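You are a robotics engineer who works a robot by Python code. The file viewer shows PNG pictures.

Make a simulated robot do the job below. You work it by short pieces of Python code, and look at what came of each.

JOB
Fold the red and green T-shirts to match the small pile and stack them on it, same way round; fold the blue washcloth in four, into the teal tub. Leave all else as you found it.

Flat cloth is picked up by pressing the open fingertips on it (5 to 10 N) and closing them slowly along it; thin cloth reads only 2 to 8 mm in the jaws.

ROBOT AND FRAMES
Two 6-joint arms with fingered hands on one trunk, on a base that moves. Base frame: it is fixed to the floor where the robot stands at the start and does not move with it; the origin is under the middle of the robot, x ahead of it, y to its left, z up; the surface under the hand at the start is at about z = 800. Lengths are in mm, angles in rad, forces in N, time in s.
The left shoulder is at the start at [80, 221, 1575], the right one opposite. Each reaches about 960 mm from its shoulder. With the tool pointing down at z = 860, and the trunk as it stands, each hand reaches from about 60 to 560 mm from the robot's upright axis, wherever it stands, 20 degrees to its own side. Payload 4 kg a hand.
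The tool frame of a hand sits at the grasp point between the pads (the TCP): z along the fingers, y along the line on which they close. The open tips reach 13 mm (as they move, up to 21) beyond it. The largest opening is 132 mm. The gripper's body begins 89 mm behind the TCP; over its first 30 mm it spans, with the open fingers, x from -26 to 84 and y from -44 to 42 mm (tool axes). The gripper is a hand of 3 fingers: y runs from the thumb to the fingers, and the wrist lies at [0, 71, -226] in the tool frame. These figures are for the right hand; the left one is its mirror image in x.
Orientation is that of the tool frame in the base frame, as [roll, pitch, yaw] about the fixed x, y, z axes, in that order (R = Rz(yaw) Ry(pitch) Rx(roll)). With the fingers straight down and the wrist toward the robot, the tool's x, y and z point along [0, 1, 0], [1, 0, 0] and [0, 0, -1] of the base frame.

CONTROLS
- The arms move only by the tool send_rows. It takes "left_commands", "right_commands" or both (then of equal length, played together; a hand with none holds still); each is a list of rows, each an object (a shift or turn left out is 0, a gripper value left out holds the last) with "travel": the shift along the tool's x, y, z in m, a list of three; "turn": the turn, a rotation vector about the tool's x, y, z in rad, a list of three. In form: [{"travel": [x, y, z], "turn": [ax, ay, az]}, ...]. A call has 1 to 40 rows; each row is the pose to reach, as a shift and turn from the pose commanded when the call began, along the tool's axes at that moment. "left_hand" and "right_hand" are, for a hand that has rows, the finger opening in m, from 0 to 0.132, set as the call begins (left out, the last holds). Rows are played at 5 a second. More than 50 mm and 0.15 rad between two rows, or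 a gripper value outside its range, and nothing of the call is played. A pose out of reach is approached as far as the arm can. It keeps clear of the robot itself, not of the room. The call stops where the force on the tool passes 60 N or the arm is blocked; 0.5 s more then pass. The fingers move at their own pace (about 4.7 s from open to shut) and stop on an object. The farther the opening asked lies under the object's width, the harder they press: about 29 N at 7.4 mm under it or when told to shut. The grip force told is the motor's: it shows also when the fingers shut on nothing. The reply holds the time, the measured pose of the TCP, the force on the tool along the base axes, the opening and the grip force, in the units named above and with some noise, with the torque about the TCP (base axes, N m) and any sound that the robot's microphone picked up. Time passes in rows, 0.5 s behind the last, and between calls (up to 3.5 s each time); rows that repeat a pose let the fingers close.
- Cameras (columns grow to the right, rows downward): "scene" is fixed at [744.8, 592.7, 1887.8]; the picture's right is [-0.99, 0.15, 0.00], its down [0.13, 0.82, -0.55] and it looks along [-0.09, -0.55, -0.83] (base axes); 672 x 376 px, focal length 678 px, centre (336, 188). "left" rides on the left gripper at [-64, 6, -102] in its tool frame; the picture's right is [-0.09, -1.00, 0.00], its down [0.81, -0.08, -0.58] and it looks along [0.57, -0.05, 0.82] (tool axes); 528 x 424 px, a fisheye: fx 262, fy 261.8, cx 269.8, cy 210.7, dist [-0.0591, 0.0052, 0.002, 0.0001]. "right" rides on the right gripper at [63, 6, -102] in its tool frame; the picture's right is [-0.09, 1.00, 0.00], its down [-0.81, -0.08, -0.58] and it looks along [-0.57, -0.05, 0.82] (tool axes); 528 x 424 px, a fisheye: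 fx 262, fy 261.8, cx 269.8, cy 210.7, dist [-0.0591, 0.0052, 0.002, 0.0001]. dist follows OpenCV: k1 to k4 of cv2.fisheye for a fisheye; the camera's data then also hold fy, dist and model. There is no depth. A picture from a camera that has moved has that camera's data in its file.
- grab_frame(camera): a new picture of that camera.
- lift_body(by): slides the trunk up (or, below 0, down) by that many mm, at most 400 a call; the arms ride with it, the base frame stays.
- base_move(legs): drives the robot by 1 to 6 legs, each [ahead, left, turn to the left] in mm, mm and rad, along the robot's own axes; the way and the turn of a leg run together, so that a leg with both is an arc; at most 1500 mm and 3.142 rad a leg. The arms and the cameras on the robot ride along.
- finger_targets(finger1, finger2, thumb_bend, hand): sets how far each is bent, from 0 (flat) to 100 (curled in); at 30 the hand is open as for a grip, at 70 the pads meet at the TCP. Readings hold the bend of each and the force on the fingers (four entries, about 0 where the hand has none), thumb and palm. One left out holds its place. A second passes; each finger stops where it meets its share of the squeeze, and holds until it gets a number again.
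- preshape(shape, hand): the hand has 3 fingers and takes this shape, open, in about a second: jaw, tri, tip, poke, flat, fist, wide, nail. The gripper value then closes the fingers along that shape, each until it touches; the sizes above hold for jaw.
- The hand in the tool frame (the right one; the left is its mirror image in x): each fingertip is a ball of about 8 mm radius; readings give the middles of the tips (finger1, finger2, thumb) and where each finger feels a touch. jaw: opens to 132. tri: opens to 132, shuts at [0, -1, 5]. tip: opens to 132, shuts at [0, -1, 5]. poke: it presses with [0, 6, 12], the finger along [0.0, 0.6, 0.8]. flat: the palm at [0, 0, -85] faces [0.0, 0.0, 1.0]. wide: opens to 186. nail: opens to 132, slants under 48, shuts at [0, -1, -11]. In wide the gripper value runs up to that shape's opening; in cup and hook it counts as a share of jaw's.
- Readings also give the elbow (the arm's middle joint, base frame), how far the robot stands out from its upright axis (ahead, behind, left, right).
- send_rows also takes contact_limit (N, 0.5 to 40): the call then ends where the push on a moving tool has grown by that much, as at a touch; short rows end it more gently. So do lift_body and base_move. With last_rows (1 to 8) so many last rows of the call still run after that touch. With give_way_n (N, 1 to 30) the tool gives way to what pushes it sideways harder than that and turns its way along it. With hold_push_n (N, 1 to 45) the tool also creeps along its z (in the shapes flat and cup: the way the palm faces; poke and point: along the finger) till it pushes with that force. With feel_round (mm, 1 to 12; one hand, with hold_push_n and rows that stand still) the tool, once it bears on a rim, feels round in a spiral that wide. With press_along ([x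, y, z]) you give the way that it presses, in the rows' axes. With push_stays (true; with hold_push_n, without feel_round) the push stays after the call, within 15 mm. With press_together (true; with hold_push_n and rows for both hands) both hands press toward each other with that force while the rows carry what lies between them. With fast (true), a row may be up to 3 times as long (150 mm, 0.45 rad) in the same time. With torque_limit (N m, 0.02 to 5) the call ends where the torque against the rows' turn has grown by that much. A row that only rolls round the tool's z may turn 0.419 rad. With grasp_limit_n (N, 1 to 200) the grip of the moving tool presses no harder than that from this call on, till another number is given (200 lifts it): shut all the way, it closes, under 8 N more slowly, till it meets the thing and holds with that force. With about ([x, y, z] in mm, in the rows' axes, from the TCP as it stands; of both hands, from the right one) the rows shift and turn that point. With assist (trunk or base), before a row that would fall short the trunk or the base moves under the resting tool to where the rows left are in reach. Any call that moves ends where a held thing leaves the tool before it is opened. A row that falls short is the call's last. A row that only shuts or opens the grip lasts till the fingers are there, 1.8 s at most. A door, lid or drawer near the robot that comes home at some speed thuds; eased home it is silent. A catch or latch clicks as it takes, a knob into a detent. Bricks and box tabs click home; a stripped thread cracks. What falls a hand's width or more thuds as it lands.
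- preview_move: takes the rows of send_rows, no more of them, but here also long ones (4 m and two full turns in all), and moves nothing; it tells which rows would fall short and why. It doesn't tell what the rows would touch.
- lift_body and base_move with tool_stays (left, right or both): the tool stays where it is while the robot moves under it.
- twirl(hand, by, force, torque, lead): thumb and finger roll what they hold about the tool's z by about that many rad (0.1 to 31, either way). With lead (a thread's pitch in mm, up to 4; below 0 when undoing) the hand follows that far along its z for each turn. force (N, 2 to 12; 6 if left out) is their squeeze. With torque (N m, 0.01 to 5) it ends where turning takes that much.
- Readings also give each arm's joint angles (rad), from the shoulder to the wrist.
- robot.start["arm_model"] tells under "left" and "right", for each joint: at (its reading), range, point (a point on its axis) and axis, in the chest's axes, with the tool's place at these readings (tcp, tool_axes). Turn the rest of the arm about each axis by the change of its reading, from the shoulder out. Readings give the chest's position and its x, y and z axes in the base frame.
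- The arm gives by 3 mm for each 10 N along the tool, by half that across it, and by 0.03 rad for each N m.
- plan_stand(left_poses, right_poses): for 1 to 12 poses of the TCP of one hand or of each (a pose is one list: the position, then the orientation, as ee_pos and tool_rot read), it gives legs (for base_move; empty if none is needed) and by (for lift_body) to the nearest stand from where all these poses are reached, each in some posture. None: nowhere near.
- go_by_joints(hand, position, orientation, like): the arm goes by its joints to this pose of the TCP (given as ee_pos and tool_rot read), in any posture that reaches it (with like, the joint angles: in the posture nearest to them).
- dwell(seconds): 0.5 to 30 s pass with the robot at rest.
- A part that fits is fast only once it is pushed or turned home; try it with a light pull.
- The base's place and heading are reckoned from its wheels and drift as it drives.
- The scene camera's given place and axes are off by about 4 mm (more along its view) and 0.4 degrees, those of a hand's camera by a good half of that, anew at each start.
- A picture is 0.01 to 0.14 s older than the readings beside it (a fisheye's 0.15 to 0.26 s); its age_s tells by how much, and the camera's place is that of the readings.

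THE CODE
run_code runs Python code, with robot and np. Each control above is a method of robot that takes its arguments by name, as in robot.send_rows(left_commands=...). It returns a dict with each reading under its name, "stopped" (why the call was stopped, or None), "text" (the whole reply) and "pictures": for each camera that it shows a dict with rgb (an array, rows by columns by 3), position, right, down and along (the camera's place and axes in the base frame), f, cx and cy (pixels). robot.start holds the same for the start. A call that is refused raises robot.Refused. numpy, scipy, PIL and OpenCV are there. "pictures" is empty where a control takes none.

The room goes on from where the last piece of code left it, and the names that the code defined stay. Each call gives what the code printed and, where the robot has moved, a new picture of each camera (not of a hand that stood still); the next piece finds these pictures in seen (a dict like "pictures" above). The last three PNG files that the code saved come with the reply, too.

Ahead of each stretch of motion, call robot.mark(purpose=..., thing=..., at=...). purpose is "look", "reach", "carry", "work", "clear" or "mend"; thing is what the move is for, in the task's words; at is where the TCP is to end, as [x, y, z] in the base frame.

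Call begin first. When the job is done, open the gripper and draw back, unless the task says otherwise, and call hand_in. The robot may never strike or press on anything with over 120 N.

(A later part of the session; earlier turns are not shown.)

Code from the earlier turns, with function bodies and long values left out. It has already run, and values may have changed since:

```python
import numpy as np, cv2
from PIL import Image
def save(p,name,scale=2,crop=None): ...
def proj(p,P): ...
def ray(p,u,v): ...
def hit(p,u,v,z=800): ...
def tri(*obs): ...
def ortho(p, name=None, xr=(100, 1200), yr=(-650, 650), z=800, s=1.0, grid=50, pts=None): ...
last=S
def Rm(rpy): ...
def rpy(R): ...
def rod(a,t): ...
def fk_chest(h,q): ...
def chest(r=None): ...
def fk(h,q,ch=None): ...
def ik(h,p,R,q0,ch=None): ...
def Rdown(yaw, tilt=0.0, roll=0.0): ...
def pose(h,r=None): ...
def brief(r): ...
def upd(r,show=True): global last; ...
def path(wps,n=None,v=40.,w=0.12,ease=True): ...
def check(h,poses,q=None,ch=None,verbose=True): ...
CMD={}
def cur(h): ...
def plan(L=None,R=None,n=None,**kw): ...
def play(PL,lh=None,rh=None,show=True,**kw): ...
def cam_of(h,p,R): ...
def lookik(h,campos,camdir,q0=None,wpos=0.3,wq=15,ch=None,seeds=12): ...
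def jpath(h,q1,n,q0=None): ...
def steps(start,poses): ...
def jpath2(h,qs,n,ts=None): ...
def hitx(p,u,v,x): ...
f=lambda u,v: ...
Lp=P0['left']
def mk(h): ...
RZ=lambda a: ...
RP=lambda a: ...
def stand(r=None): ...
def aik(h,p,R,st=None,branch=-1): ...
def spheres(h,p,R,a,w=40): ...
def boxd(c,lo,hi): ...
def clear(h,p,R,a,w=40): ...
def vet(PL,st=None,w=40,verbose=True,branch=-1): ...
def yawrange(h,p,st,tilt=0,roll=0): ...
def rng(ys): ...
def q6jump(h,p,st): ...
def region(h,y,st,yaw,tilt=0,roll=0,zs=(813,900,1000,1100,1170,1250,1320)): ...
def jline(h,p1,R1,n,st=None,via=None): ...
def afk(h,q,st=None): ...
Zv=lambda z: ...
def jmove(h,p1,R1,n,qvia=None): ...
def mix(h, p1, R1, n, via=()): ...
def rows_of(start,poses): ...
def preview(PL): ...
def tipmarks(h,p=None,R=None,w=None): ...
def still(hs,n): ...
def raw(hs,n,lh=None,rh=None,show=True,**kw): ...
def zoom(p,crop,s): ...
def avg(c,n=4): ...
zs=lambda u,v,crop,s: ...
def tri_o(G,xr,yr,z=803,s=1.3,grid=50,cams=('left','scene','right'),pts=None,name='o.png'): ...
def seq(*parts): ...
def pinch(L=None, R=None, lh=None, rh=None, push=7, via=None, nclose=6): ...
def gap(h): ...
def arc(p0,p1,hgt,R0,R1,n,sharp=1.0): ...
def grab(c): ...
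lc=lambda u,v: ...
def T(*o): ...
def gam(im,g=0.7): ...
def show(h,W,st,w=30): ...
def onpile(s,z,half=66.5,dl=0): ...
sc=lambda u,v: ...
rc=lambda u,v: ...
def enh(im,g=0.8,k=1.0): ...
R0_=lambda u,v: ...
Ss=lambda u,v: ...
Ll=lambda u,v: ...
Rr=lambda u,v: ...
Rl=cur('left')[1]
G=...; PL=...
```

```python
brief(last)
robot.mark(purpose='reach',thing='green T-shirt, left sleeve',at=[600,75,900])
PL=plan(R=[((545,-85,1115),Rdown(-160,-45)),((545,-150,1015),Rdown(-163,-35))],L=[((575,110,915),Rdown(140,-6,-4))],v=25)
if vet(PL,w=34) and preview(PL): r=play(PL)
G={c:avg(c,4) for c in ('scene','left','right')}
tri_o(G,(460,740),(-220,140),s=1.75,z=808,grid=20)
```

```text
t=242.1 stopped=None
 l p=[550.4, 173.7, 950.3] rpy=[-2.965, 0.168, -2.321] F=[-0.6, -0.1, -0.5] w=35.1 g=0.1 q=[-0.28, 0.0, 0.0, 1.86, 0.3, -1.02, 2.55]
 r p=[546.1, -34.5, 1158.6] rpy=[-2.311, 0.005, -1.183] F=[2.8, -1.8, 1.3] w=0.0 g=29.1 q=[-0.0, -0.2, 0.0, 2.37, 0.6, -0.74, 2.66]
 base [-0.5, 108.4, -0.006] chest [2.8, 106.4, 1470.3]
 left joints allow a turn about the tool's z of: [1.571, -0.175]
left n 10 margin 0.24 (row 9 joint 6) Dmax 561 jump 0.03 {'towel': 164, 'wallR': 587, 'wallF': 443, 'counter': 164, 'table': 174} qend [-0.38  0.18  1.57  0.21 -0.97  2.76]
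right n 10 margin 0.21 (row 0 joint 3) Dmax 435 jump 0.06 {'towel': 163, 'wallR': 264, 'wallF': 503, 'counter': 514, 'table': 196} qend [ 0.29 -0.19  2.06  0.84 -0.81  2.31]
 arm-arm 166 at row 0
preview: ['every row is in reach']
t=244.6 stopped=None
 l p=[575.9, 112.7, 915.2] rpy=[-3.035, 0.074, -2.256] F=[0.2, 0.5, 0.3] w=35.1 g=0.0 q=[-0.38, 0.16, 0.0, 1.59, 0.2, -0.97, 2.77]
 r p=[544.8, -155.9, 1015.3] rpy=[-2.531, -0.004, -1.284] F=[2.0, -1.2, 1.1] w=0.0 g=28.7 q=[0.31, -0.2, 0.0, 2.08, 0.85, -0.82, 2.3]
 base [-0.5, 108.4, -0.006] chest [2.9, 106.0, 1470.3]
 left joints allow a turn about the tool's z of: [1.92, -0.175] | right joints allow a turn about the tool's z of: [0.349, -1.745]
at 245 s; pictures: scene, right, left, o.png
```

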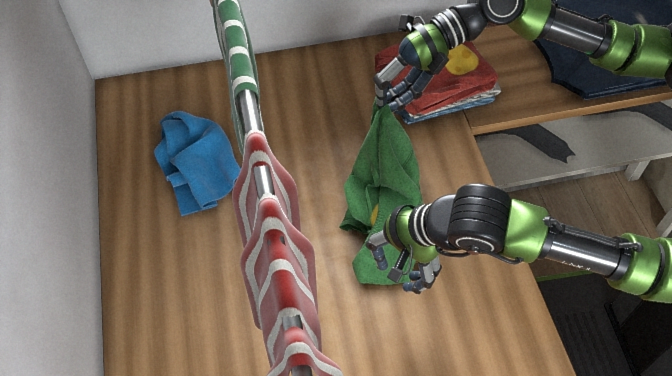

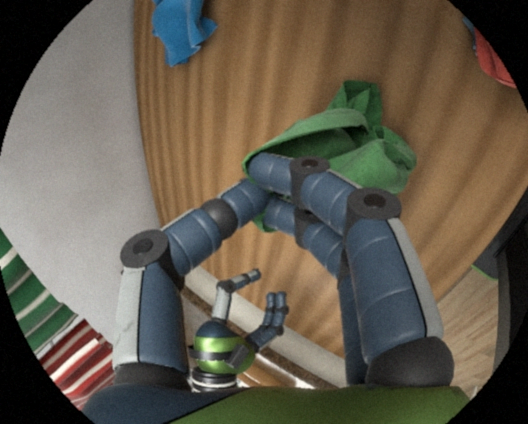

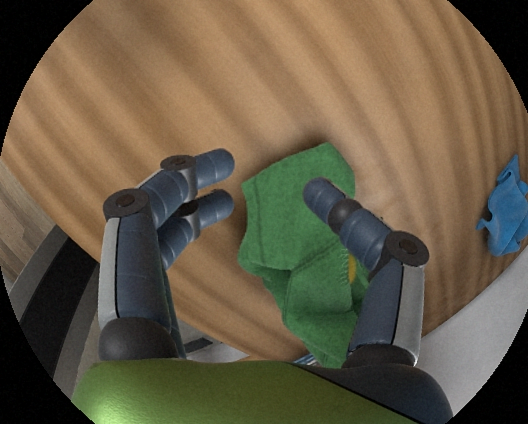

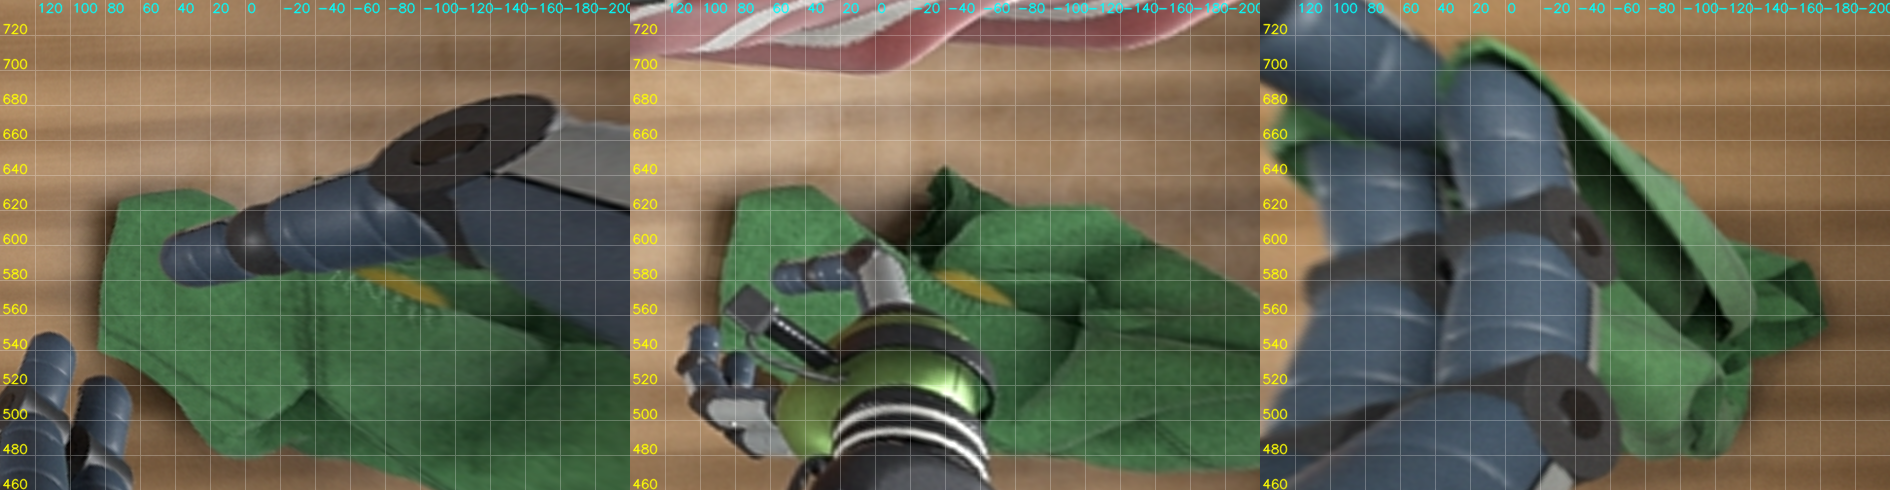

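```python
G={c:avg(c,3) for c in ['scene','left','right']}
from PIL import Image
for c in G:
    im=Image.fromarray(G[c]['rgb'].astype(np.uint8)); im=im.resize((im.width*2,im.height*2),Image.LANCZOS); im.save(f'/tmp/n_{c}.png')
```

```text
<lambda> (u, v, crop, s)
at 245 s; pictures: n_scene.png, n_left.png, n_right.png
```

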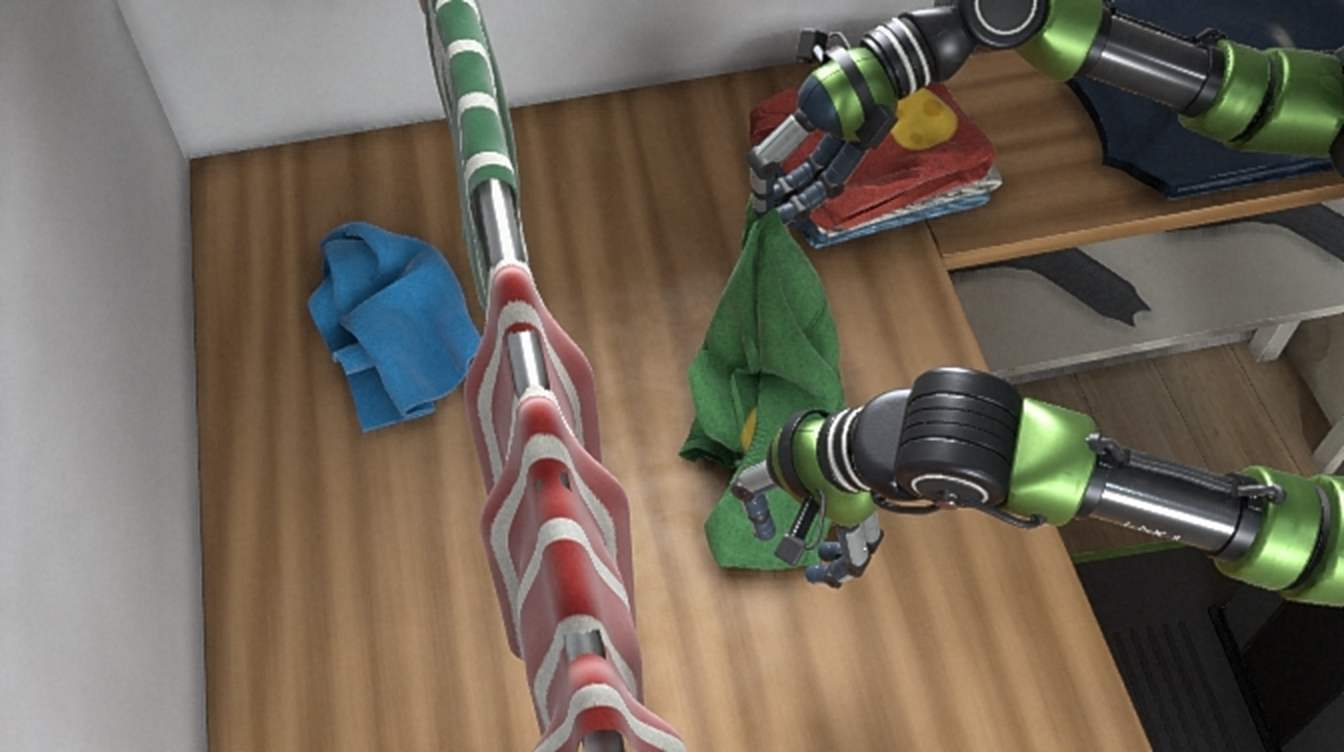

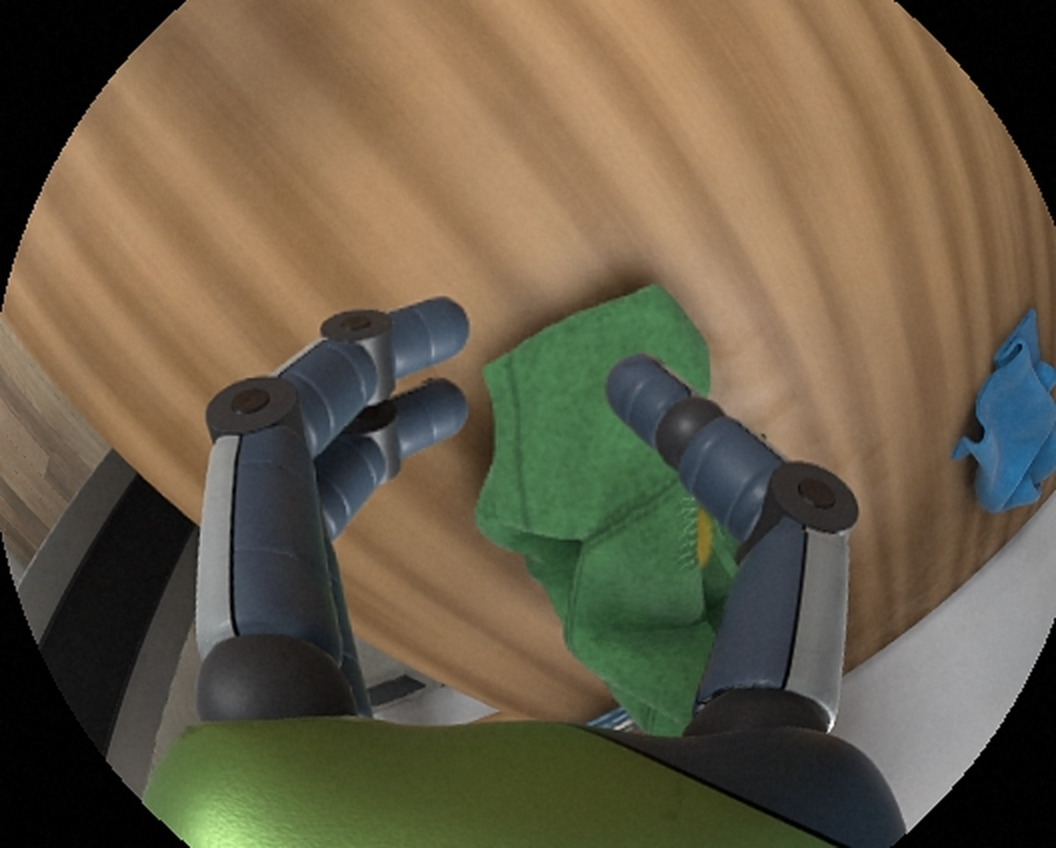

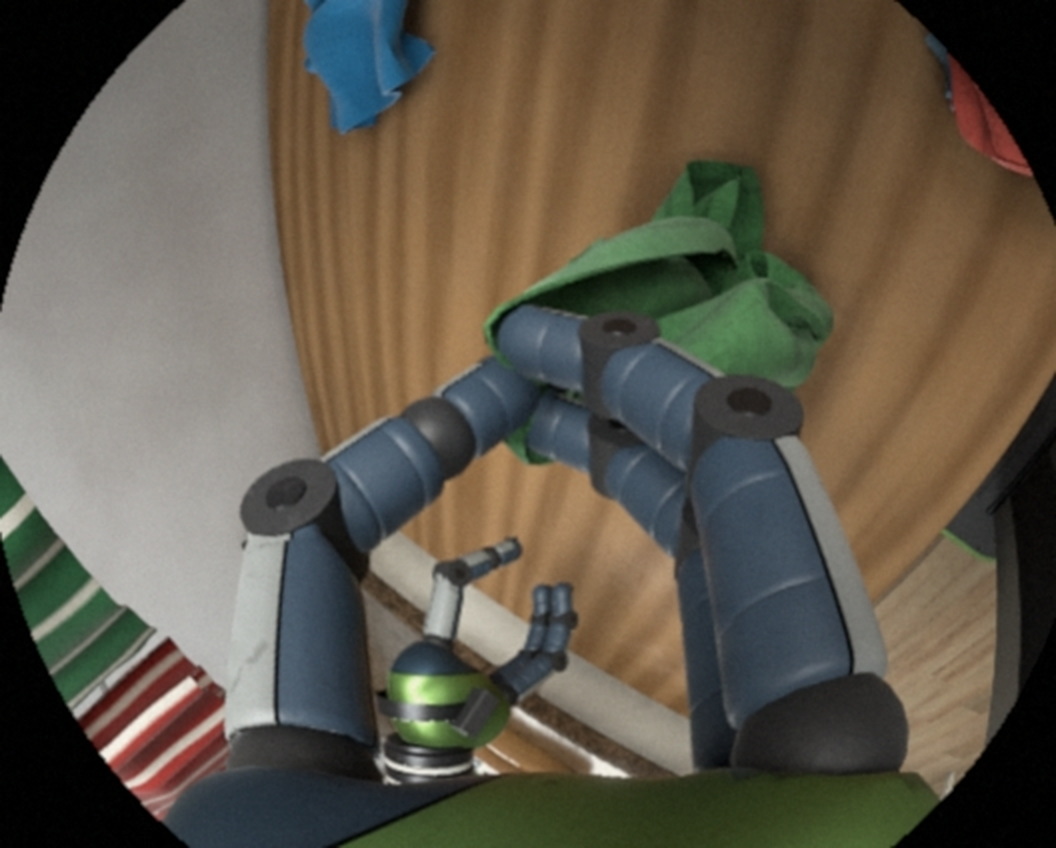

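```python
tri_o(G,(400,750),(-250,200),z=803,s=1.5,grid=50)
```

```text
at 245 s; pictures: none, as the robot has not moved
```

View /tmp/n_left.png

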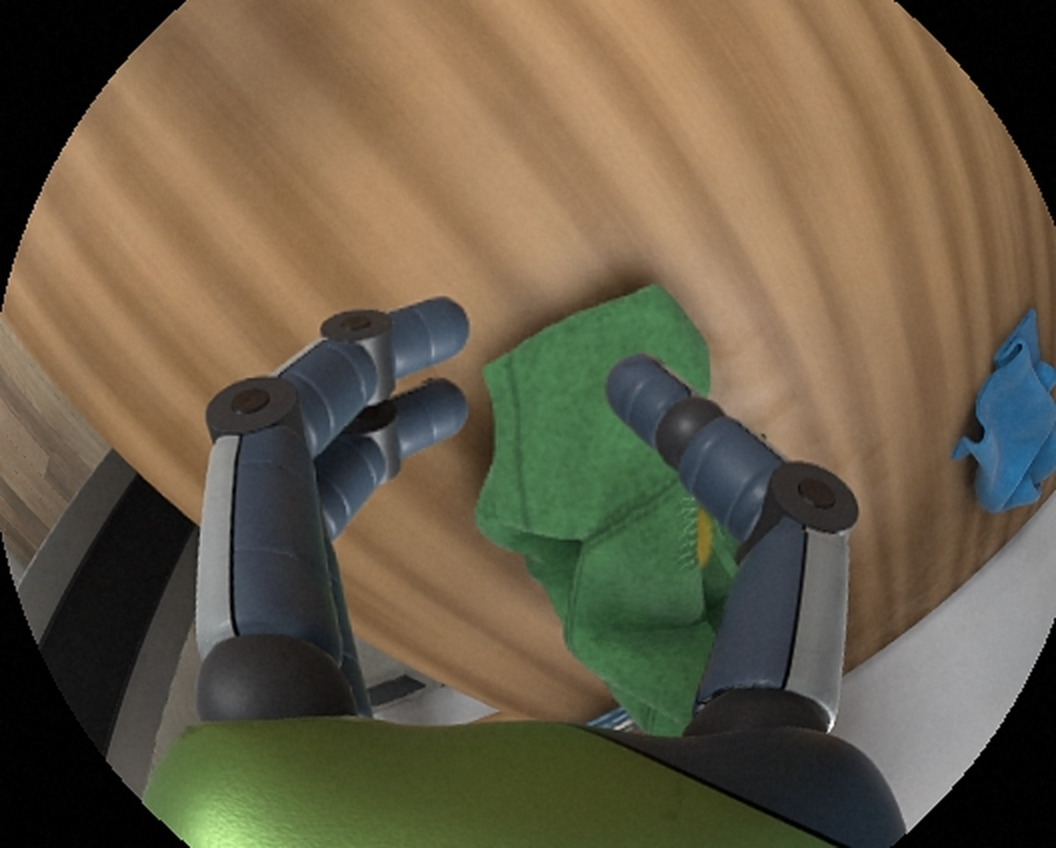

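```python
import os
print(os.getcwd())
tri_o(G,(400,750),(-250,200),z=803,s=1.4,grid=50,name='o2.png')
im=ortho(G['left'],'o3.png',(430,700),(-120,150),z=803,s=3.5,grid=25)
```

```text
/workdir/runs/start0
at 245 s; pictures: o2.png, o3.png
```

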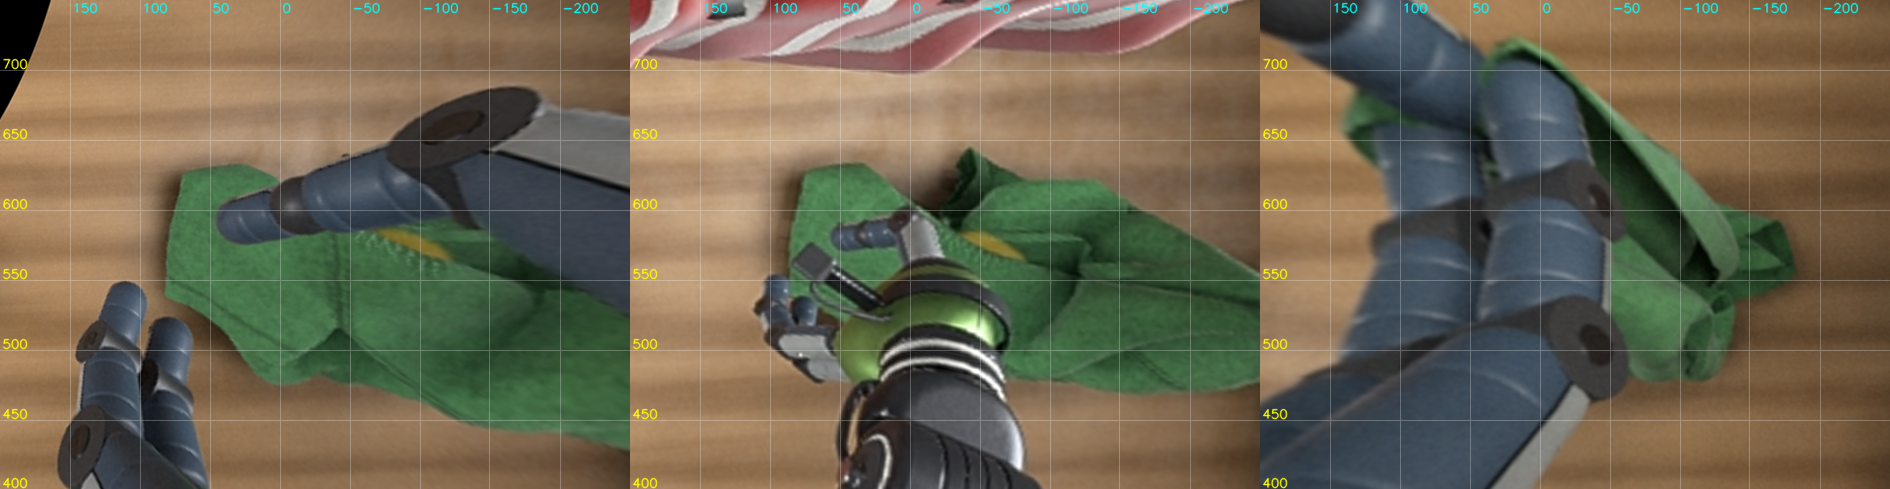

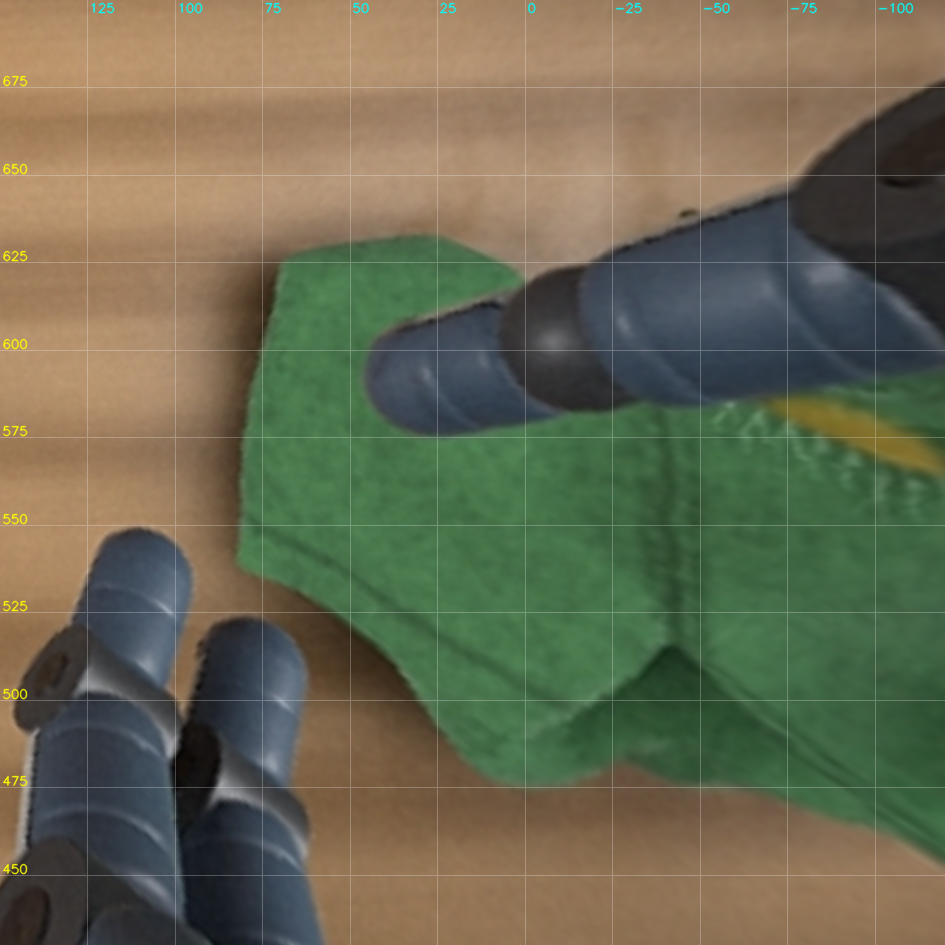

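```python
import glob,time
fs=sorted(glob.glob('*.png')+glob.glob('/tmp/*.png'),key=os.path.getmtime)
print([f for f in fs])
def ispic(v): return isinstance(v,dict) and 'rgb' in v
names=[k for k,v in list(globals().items()) if ispic(v)]
names2=[k for k,v in list(globals().items()) if isinstance(v,dict) and any(ispic(x) for x in v.values())]
print(names,names2)
```

```text
['o_left.png', 'l2.png', 'scene.png', 'o_scene.png', 'o_right.png', 'pile.png', 'right.png', 'z3.png', 'left.png', 'z2.png', 'z.png', '/tmp/n_scene.png', '/tmp/n_left.png', '/tmp/n_right.png', 'o.png', 'o2.png', 'o3.png']
['L', 'Sc', 'R0', 'R1', 'Lp', 'R4', 'Sg'] ['seen', 'P0', 'P1', 'P2', 'P3', 'G', 'P4', 'P5', 'GR']
at 245 s; pictures: none, as the robot has not moved
```

```python
ims=[]
lab=[]
for k in ['L','Sc','R0','R1','Lp','R4','Sg']:
    ims.append(globals()[k]['rgb']); lab.append(k)
for k in ['P0','P1','P2','P3','P4','P5','GR']:
    for c,v in globals()[k].items():
        if ispic(v): ims.append(v['rgb']); lab.append(k+':'+c)
print(lab)
cells=[]
for im,l in zip(ims,lab):
    a=cv2.resize(np.ascontiguousarray(im).astype(np.uint8),(400,280)); cv2.putText(a,l,(5,20),cv2.FONT_HERSHEY_SIMPLEX,.6,(255,255,0),2); cells.append(a)
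while len(cells)%5: cells.append(np.zeros_like(cells[0]))
Image.fromarray(np.vstack([np.hstack(cells[i:i+5]) for i in range(0,len(cells),5)])).save('sheet.png')
```

```text
['L', 'Sc', 'R0', 'R1', 'Lp', 'R4', 'Sg', 'P0:scene', 'P0:right', 'P0:left', 'P1:scene', 'P1:left', 'P1:right', 'P2:scene', 'P2:right', 'P2:left', 'P3:scene', 'P3:right', 'P3:left', 'P4:scene', 'P4:left', 'P4:right', 'P5:scene', 'P5:right', 'P5:left', 'GR:scene', 'GR:left', 'GR:right']
at 245 s; pictures: sheet.png
```

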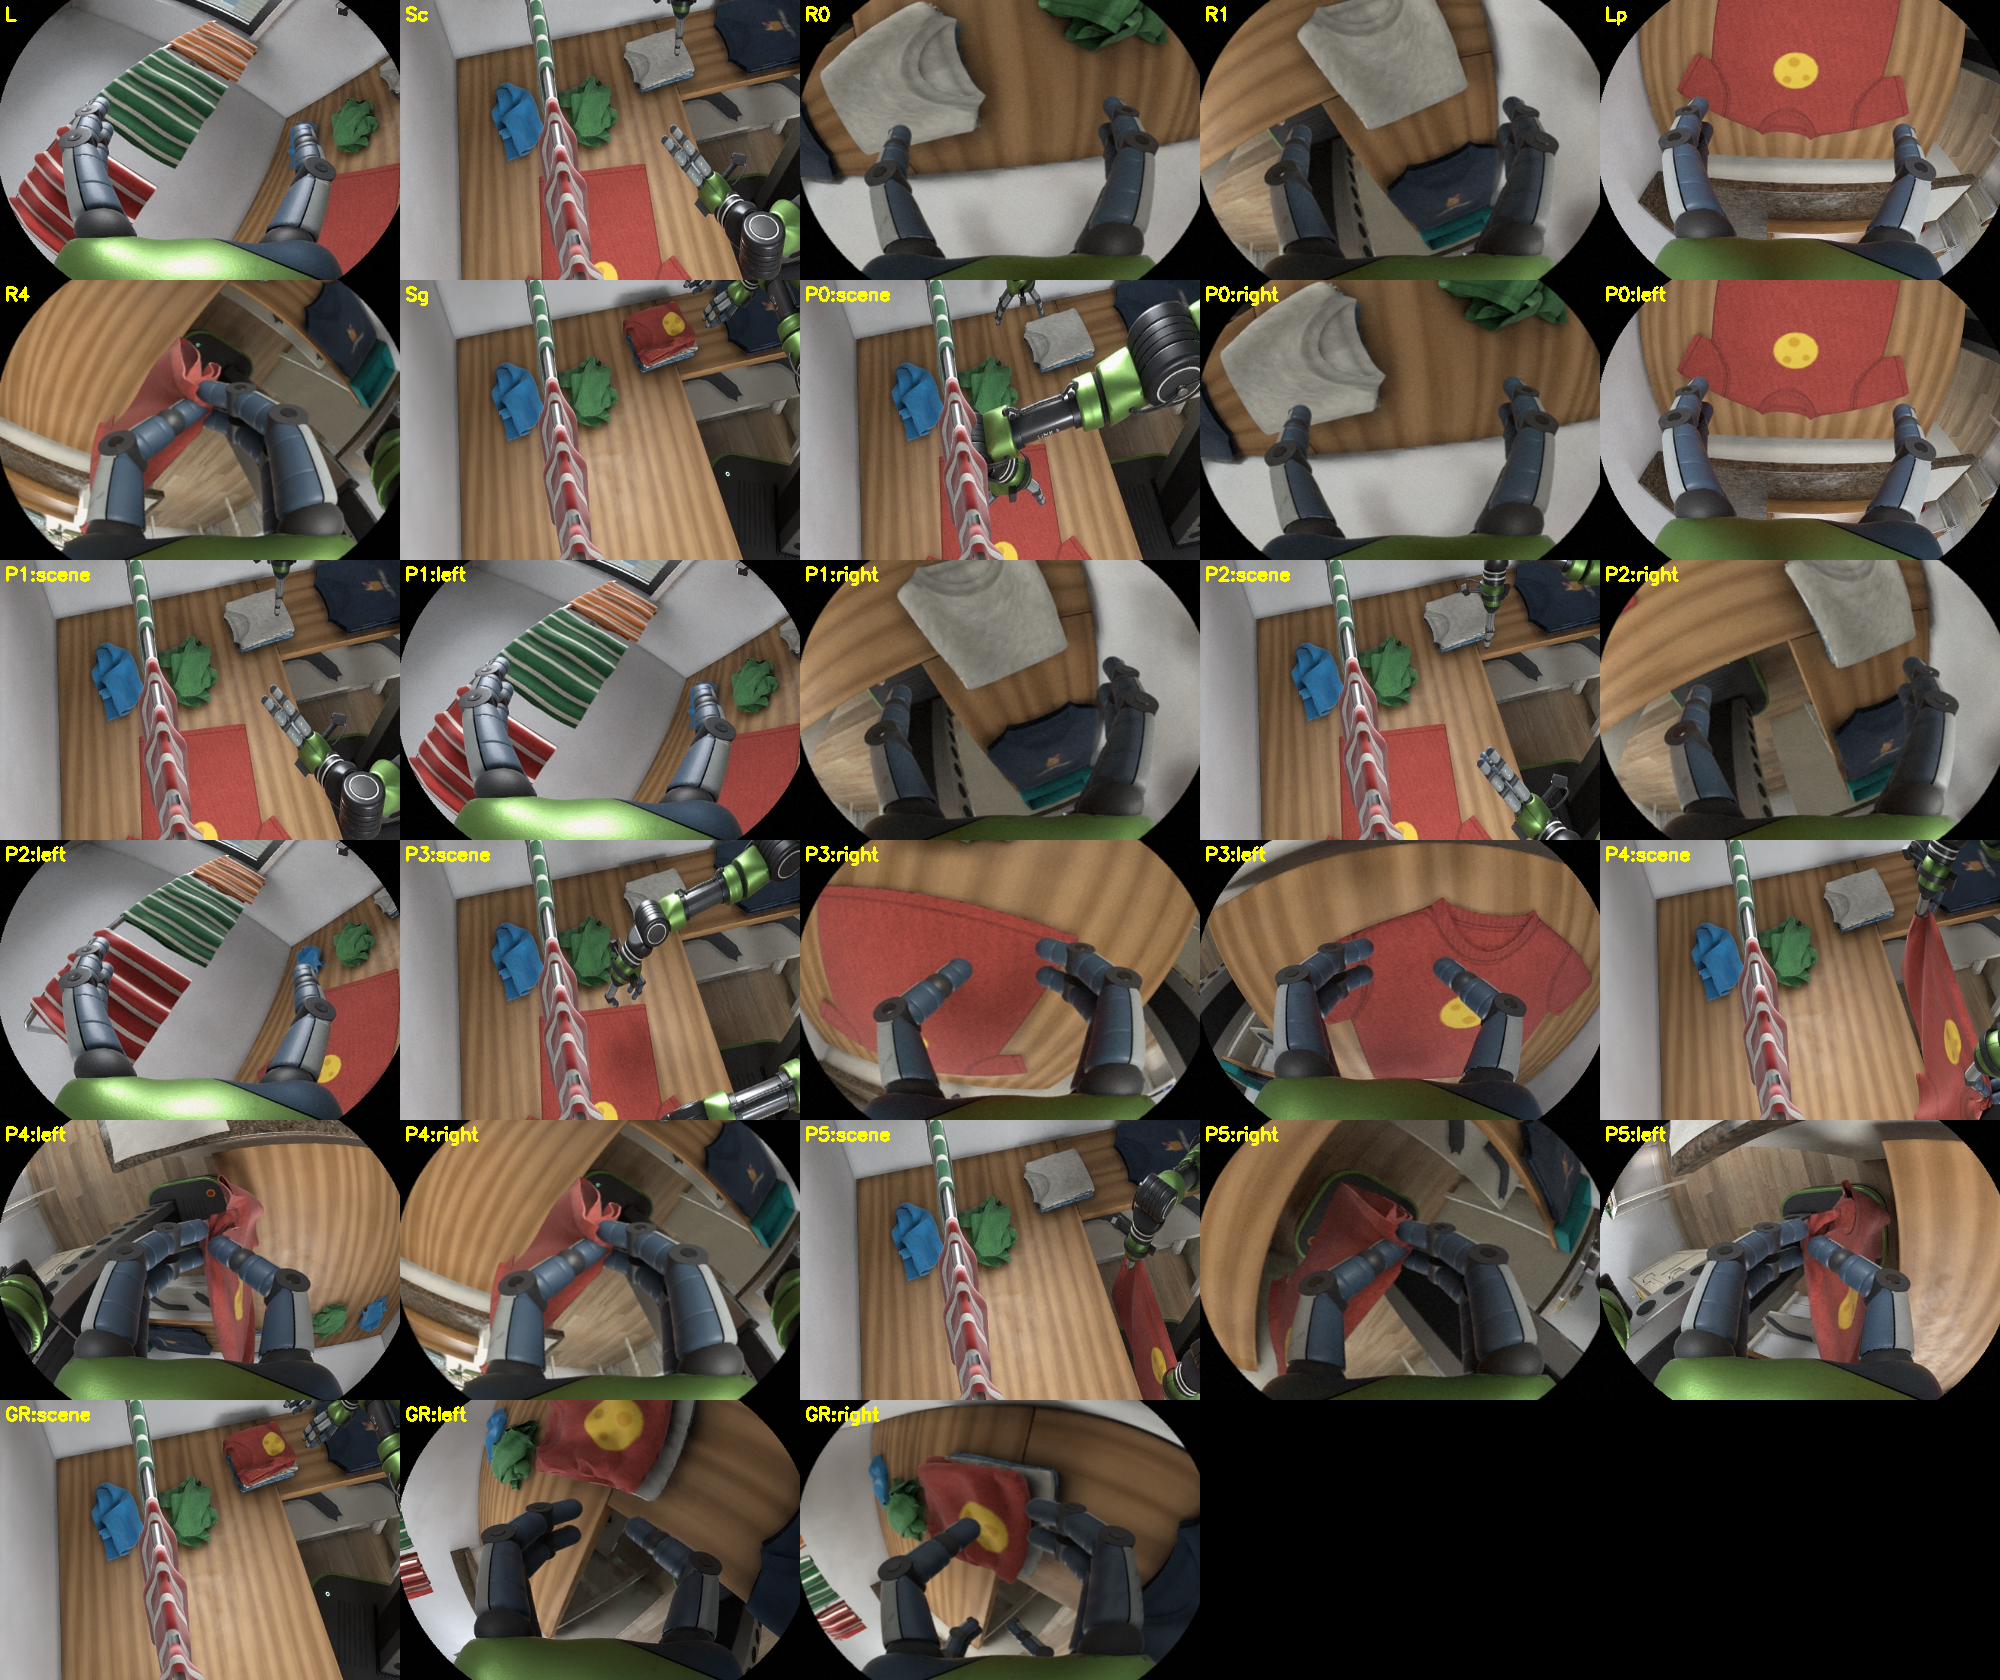

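```python
im=ortho(Lp,'o3.png',(320,980),(-80,500),z=802,s=1.6,grid=50)
save(G['left'],'z.png',scale=5,crop=(220,130,400,380))
```

```text
at 245 s; pictures: o3.png, z.png
```

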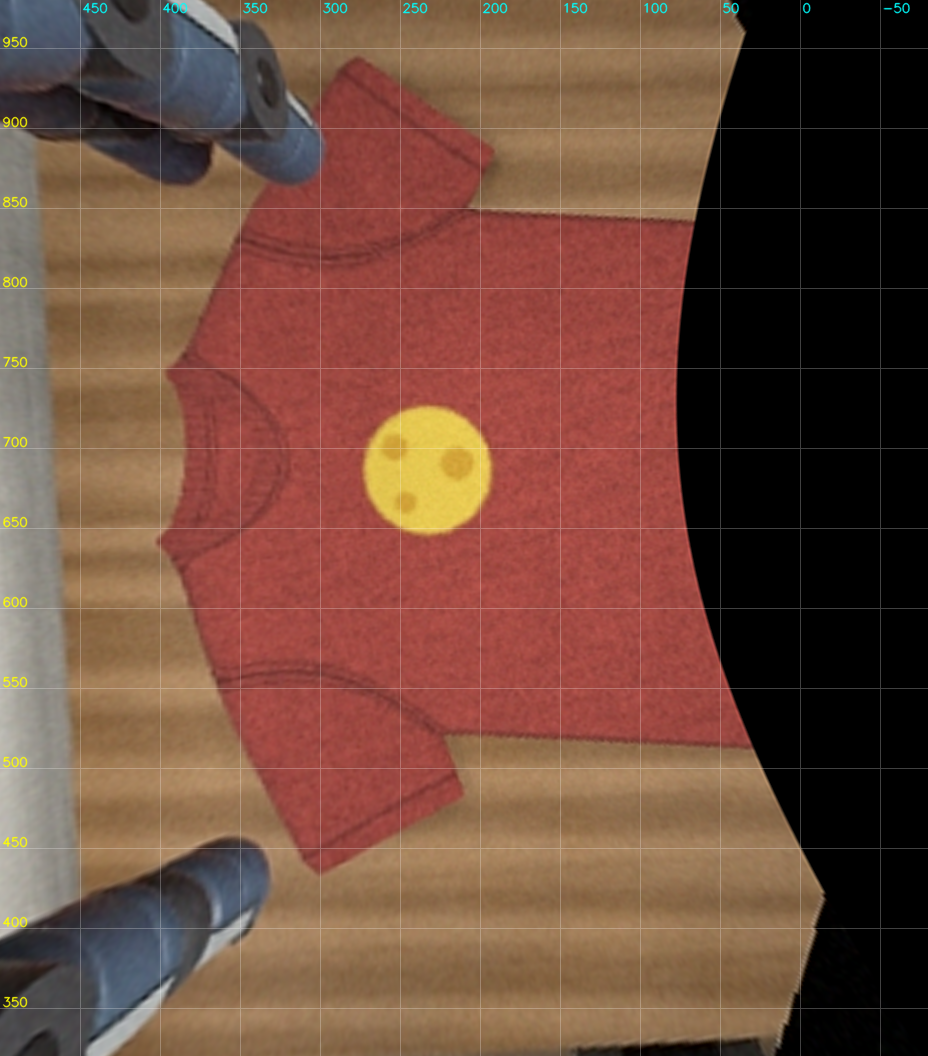

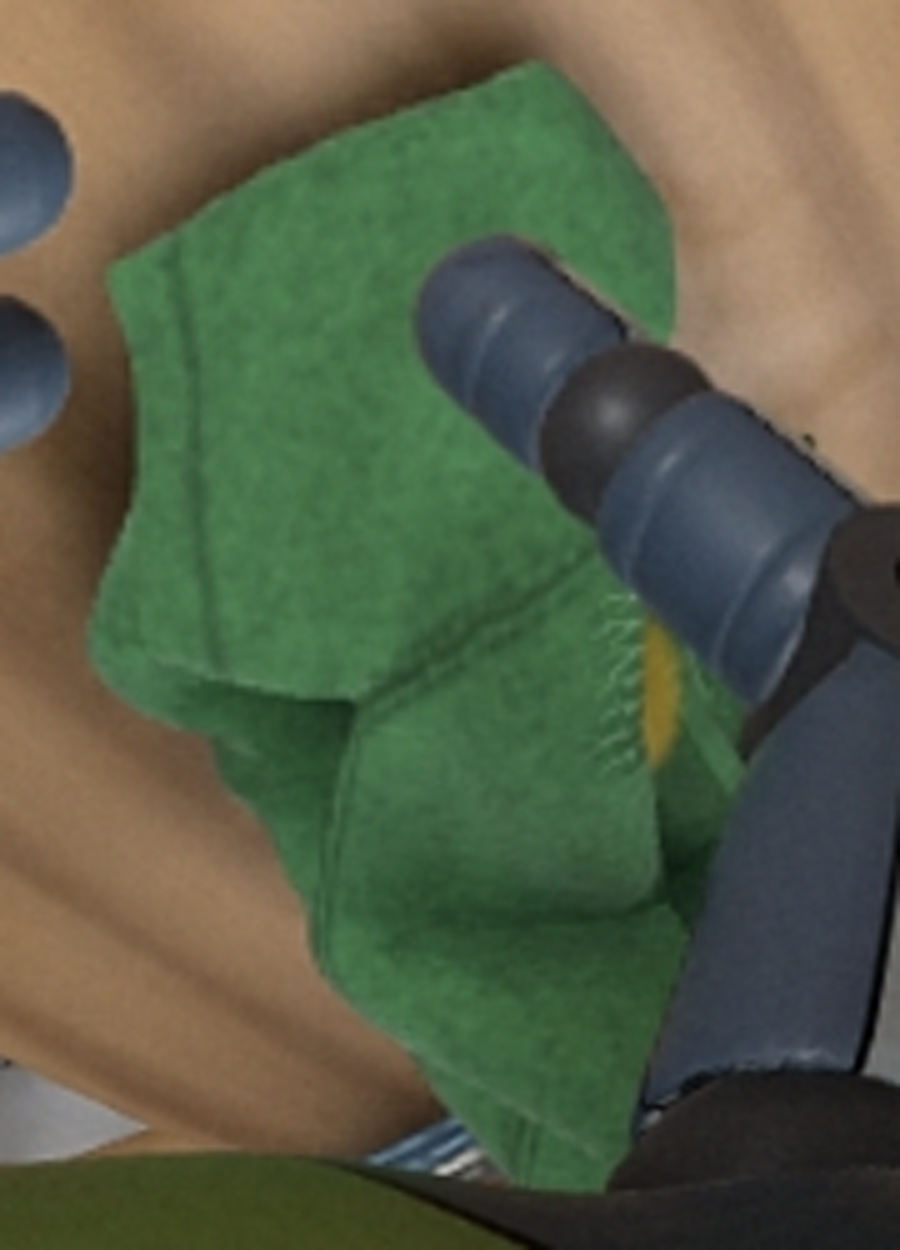

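```python
G={c:avg(c,6) for c in ['scene','left','right']}
def zsave(p,crop,s,name,g=0.75):
    a=p['rgb'][crop[1]:crop[3],crop[0]:crop[2]].astype(np.float32)/255
    a=(np.clip(a,0,1)**g*255).astype(np.uint8)
    a=cv2.resize(a,None,fx=s,fy=s,interpolation=cv2.INTER_CUBIC)
    b=cv2.GaussianBlur(a,(0,0),s*0.9); a=cv2.addWeighted(a,1.7,b,-0.7,0)
    for u in range((crop[0]+19)//20*20,crop[2],20):
        x=int((u-crop[0]+.5)*s); cv2.line(a,(x,0),(x,8),(255,255,0),1); cv2.putText(a,str(u),(x+2,20),cv2.FONT_HERSHEY_SIMPLEX,.45,(255,255,0),1,cv2.LINE_AA)
    for v in range((crop[1]+19)//20*20,crop[3],20):
        y=int((v-crop[1]+.5)*s); cv2.line(a,(0,y),(8,y),(0,255,255),1); cv2.putText(a,str(v),(10,y+4),cv2.FONT_HERSHEY_SIMPLEX,.45,(0,255,255),1,cv2.LINE_AA)
    if name: Image.fromarray(a).save(name)
    return a
zsave(G['scene'],(330,90,440,295),6,'z1.png')
zsave(G['right'],(230,70,430,240),6,'z2.png')
zsave(G['left'],(230,220,390,380),7,'z3.png');
```

```text
at 245 s; pictures: z1.png, z2.png, z3.png
```

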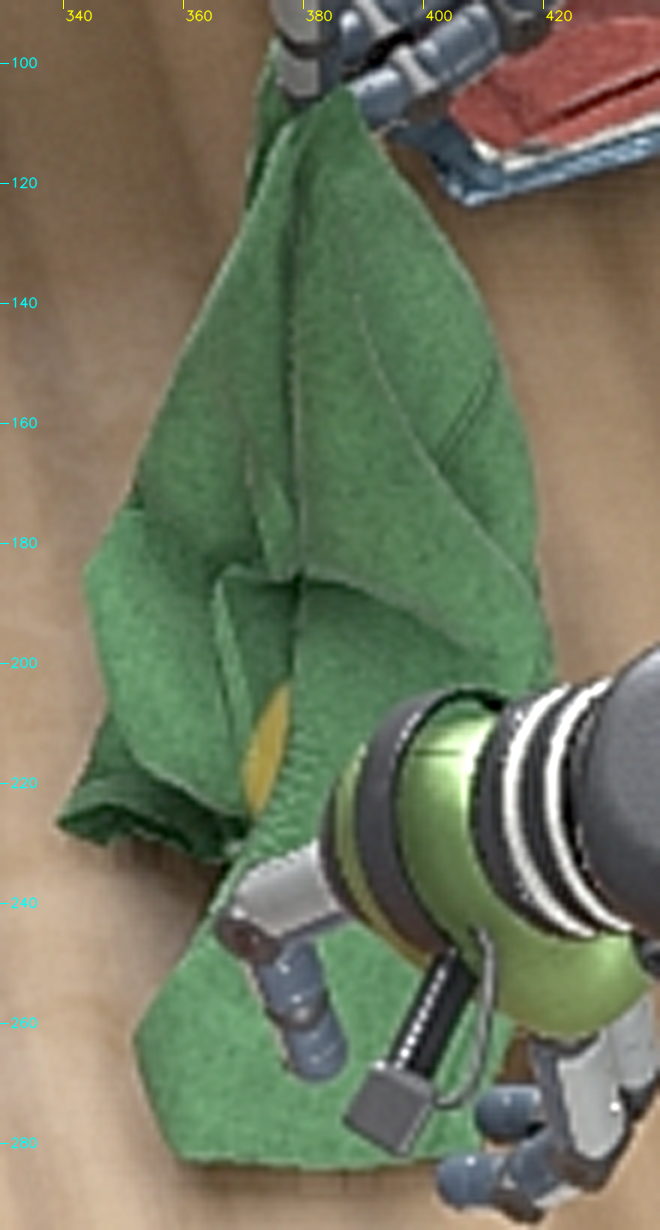

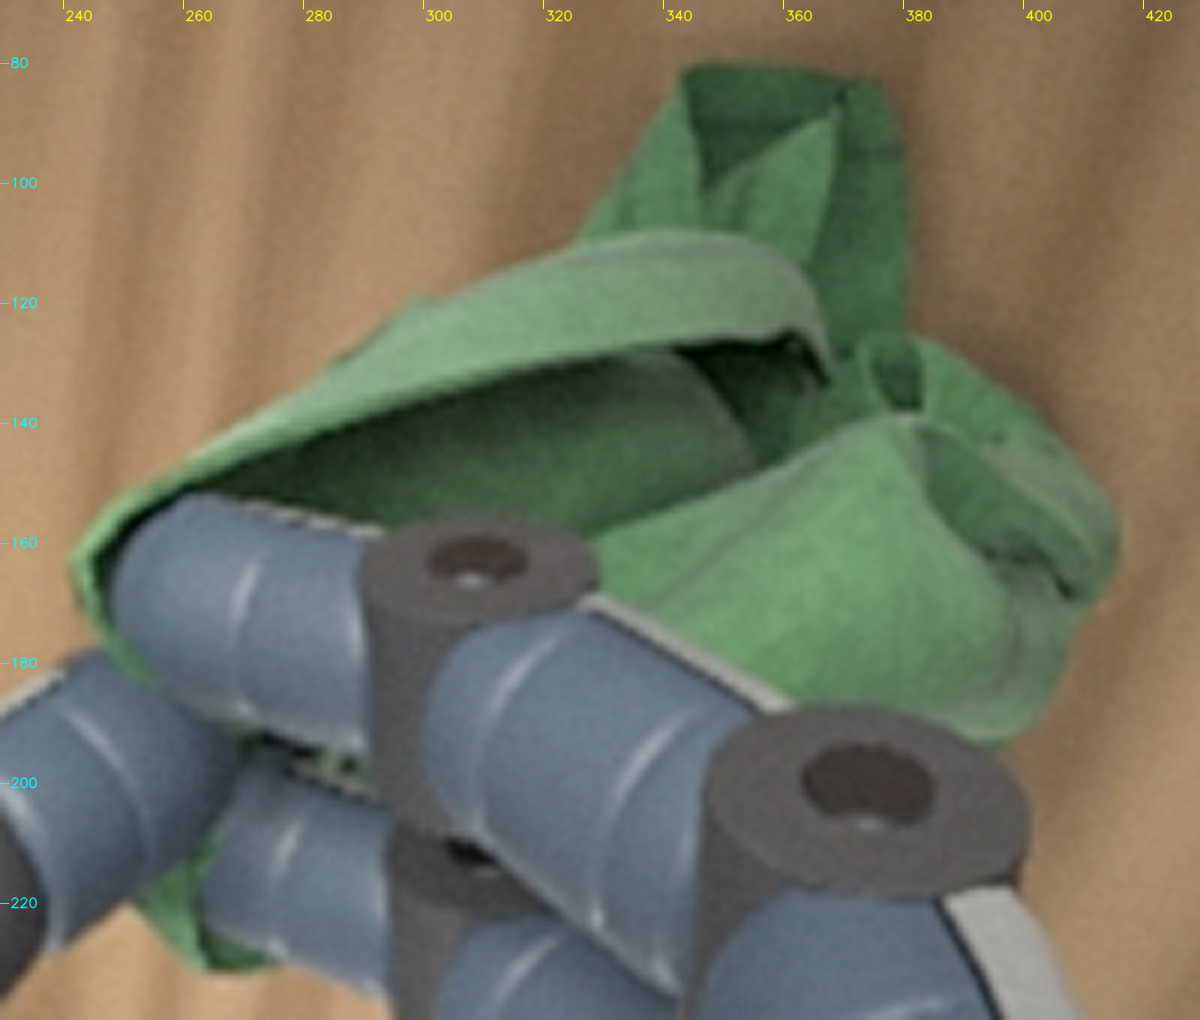

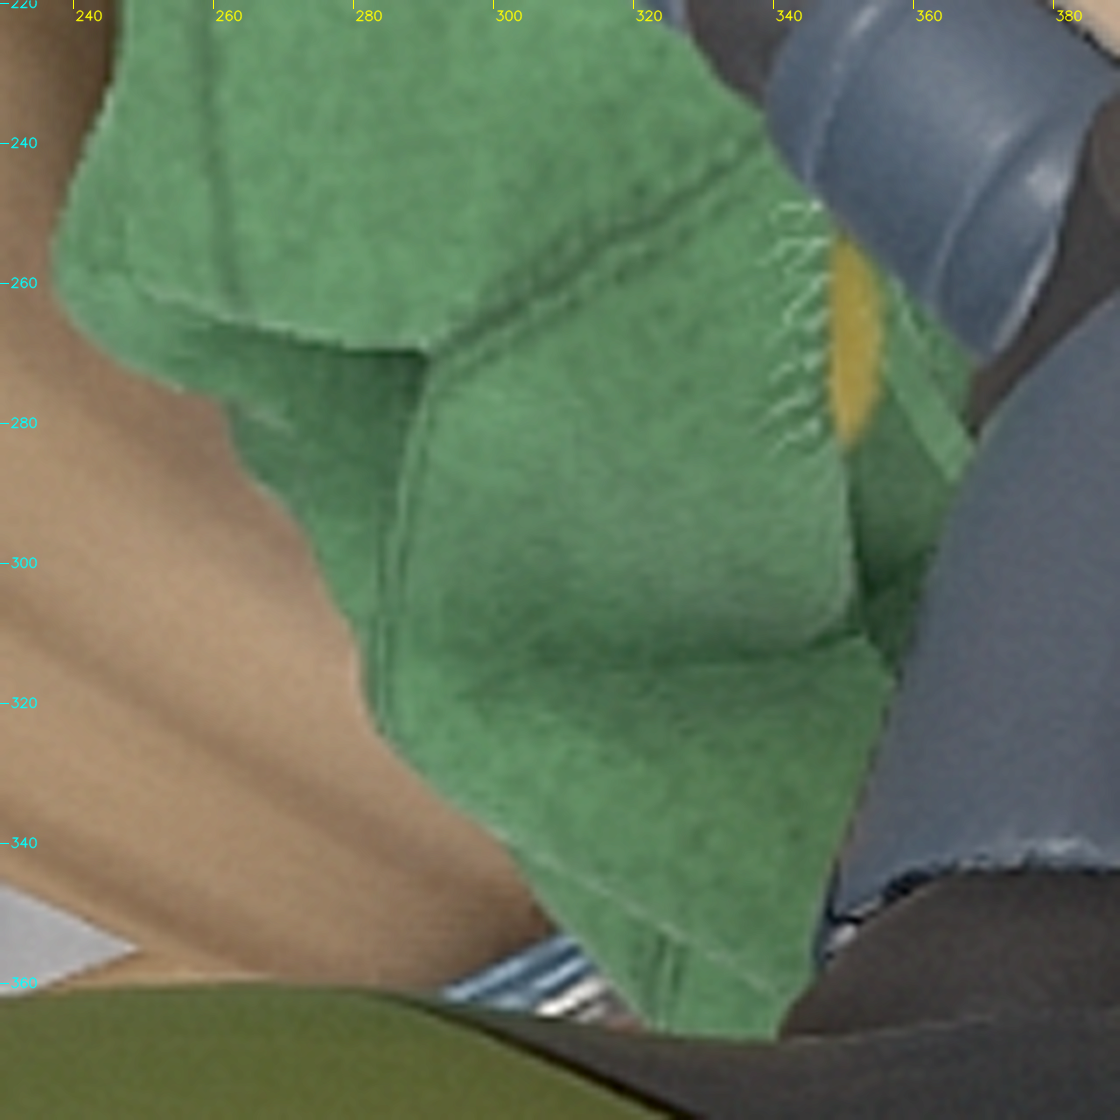

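```python
S,Lc,Rc=G['scene'],G['left'],G['right']
print('seam pt'); T((S,403,167),(Lc,325,353))
print('corner R?'); T((S,413,148),(Rc,380,140))
print('kink'); T((S,379,186),(Lc,350,311))
print('yellow low'); T((S,377,204),(Lc,351,283))
print('fold end'); T((S,419,192),(Lc,287,328))
# epipolar of scene (413,148) in right cam
for z in range(820,1000,20):
    X=hit(S,413,148,z); print(z,np.round(X),np.round(proj(Rc,X)),np.round(proj(Lc,X)), 'dist to grip %.0f'%np.linalg.norm(X-cur('right')[0]))
for uv in [(365,130),(340,110),(380,140),(378,130),(410,165),(395,192)]:
    print(uv,[ (z,np.round(hit(Rc,*uv,z))[:2].tolist(),round(np.linalg.norm(hit(Rc,*uv,z)-cur('right')[0]))) for z in (805,840,870,900,930)])
```

```text
seam pt
[517. -89. 901.] [4.2 4.2]
corner R?
[ 506. -146.  883.] [16.3 16.3]
kink
[562. -76. 872.] [4.4 4.4]
yellow low
[575. -45. 861.] [0.5 0.5]
fold end
[496. -50. 873.] [2.6 2.6]
820 [ 474. -188.  820.] [443. 116.] [317. 337.] dist to grip 211
840 [ 479. -173.  840.] [434. 130.] [318. 343.] dist to grip 189
860 [ 484. -159.  860.] [423. 146.] [320. 350.] dist to grip 167
880 [ 489. -144.  880.] [409. 163.] [322. 358.] dist to grip 146
900 [ 494. -130.  900.] [394. 183.] [325. 367.] dist to grip 127
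920 [ 499. -115.  920.] [377. 205.] [327. 377.] dist to grip 111
940 [ 504. -101.  940.] [357. 228.] [330. 388.] dist to grip 98
960 [510. -86. 960.] [335. 252.] [334. 400.] dist to grip 91
980 [515. -72. 980.] [312. 276.] [338. 415.] dist to grip 91
(365, 130) [(805, [549.0, -124.0], 212), (840, [544.0, -137.0], 175), (870, [539.0, -149.0], 145), (900, [534.0, -160.0], 116), (930, [529.0, -171.0], 89)]
(340, 110) [(805, [586.0, -134.0], 215), (840, [576.0, -146.0], 178), (870, [567.0, -157.0], 147), (900, [558.0, -167.0], 117), (930, [549.0, -177.0], 89)]
(380, 140) [(805, [528.0, -121.0], 213), (840, [525.0, -135.0], 177), (870, [522.0, -146.0], 147), (900, [520.0, -158.0], 118), (930, [517.0, -170.0], 92)]
(378, 130) [(805, [535.0, -132.0], 211), (840, [531.0, -144.0], 176), (870, [527.0, -155.0], 146), (900, [524.0, -165.0], 118), (930, [520.0, -176.0], 92)]
(410, 165) [(805, [483.0, -112.0], 222), (840, [485.0, -126.0], 186), (870, [487.0, -139.0], 156), (900, [489.0, -151.0], 128), (930, [491.0, -164.0], 102)]
(395, 192) [(805, [484.0, -69.0], 233), (840, [486.0, -89.0], 194), (870, [488.0, -106.0], 162), (900, [490.0, -123.0], 130), (930, [492.0, -140.0], 101)]
at 245 s; pictures: none, as the robot has not moved
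```

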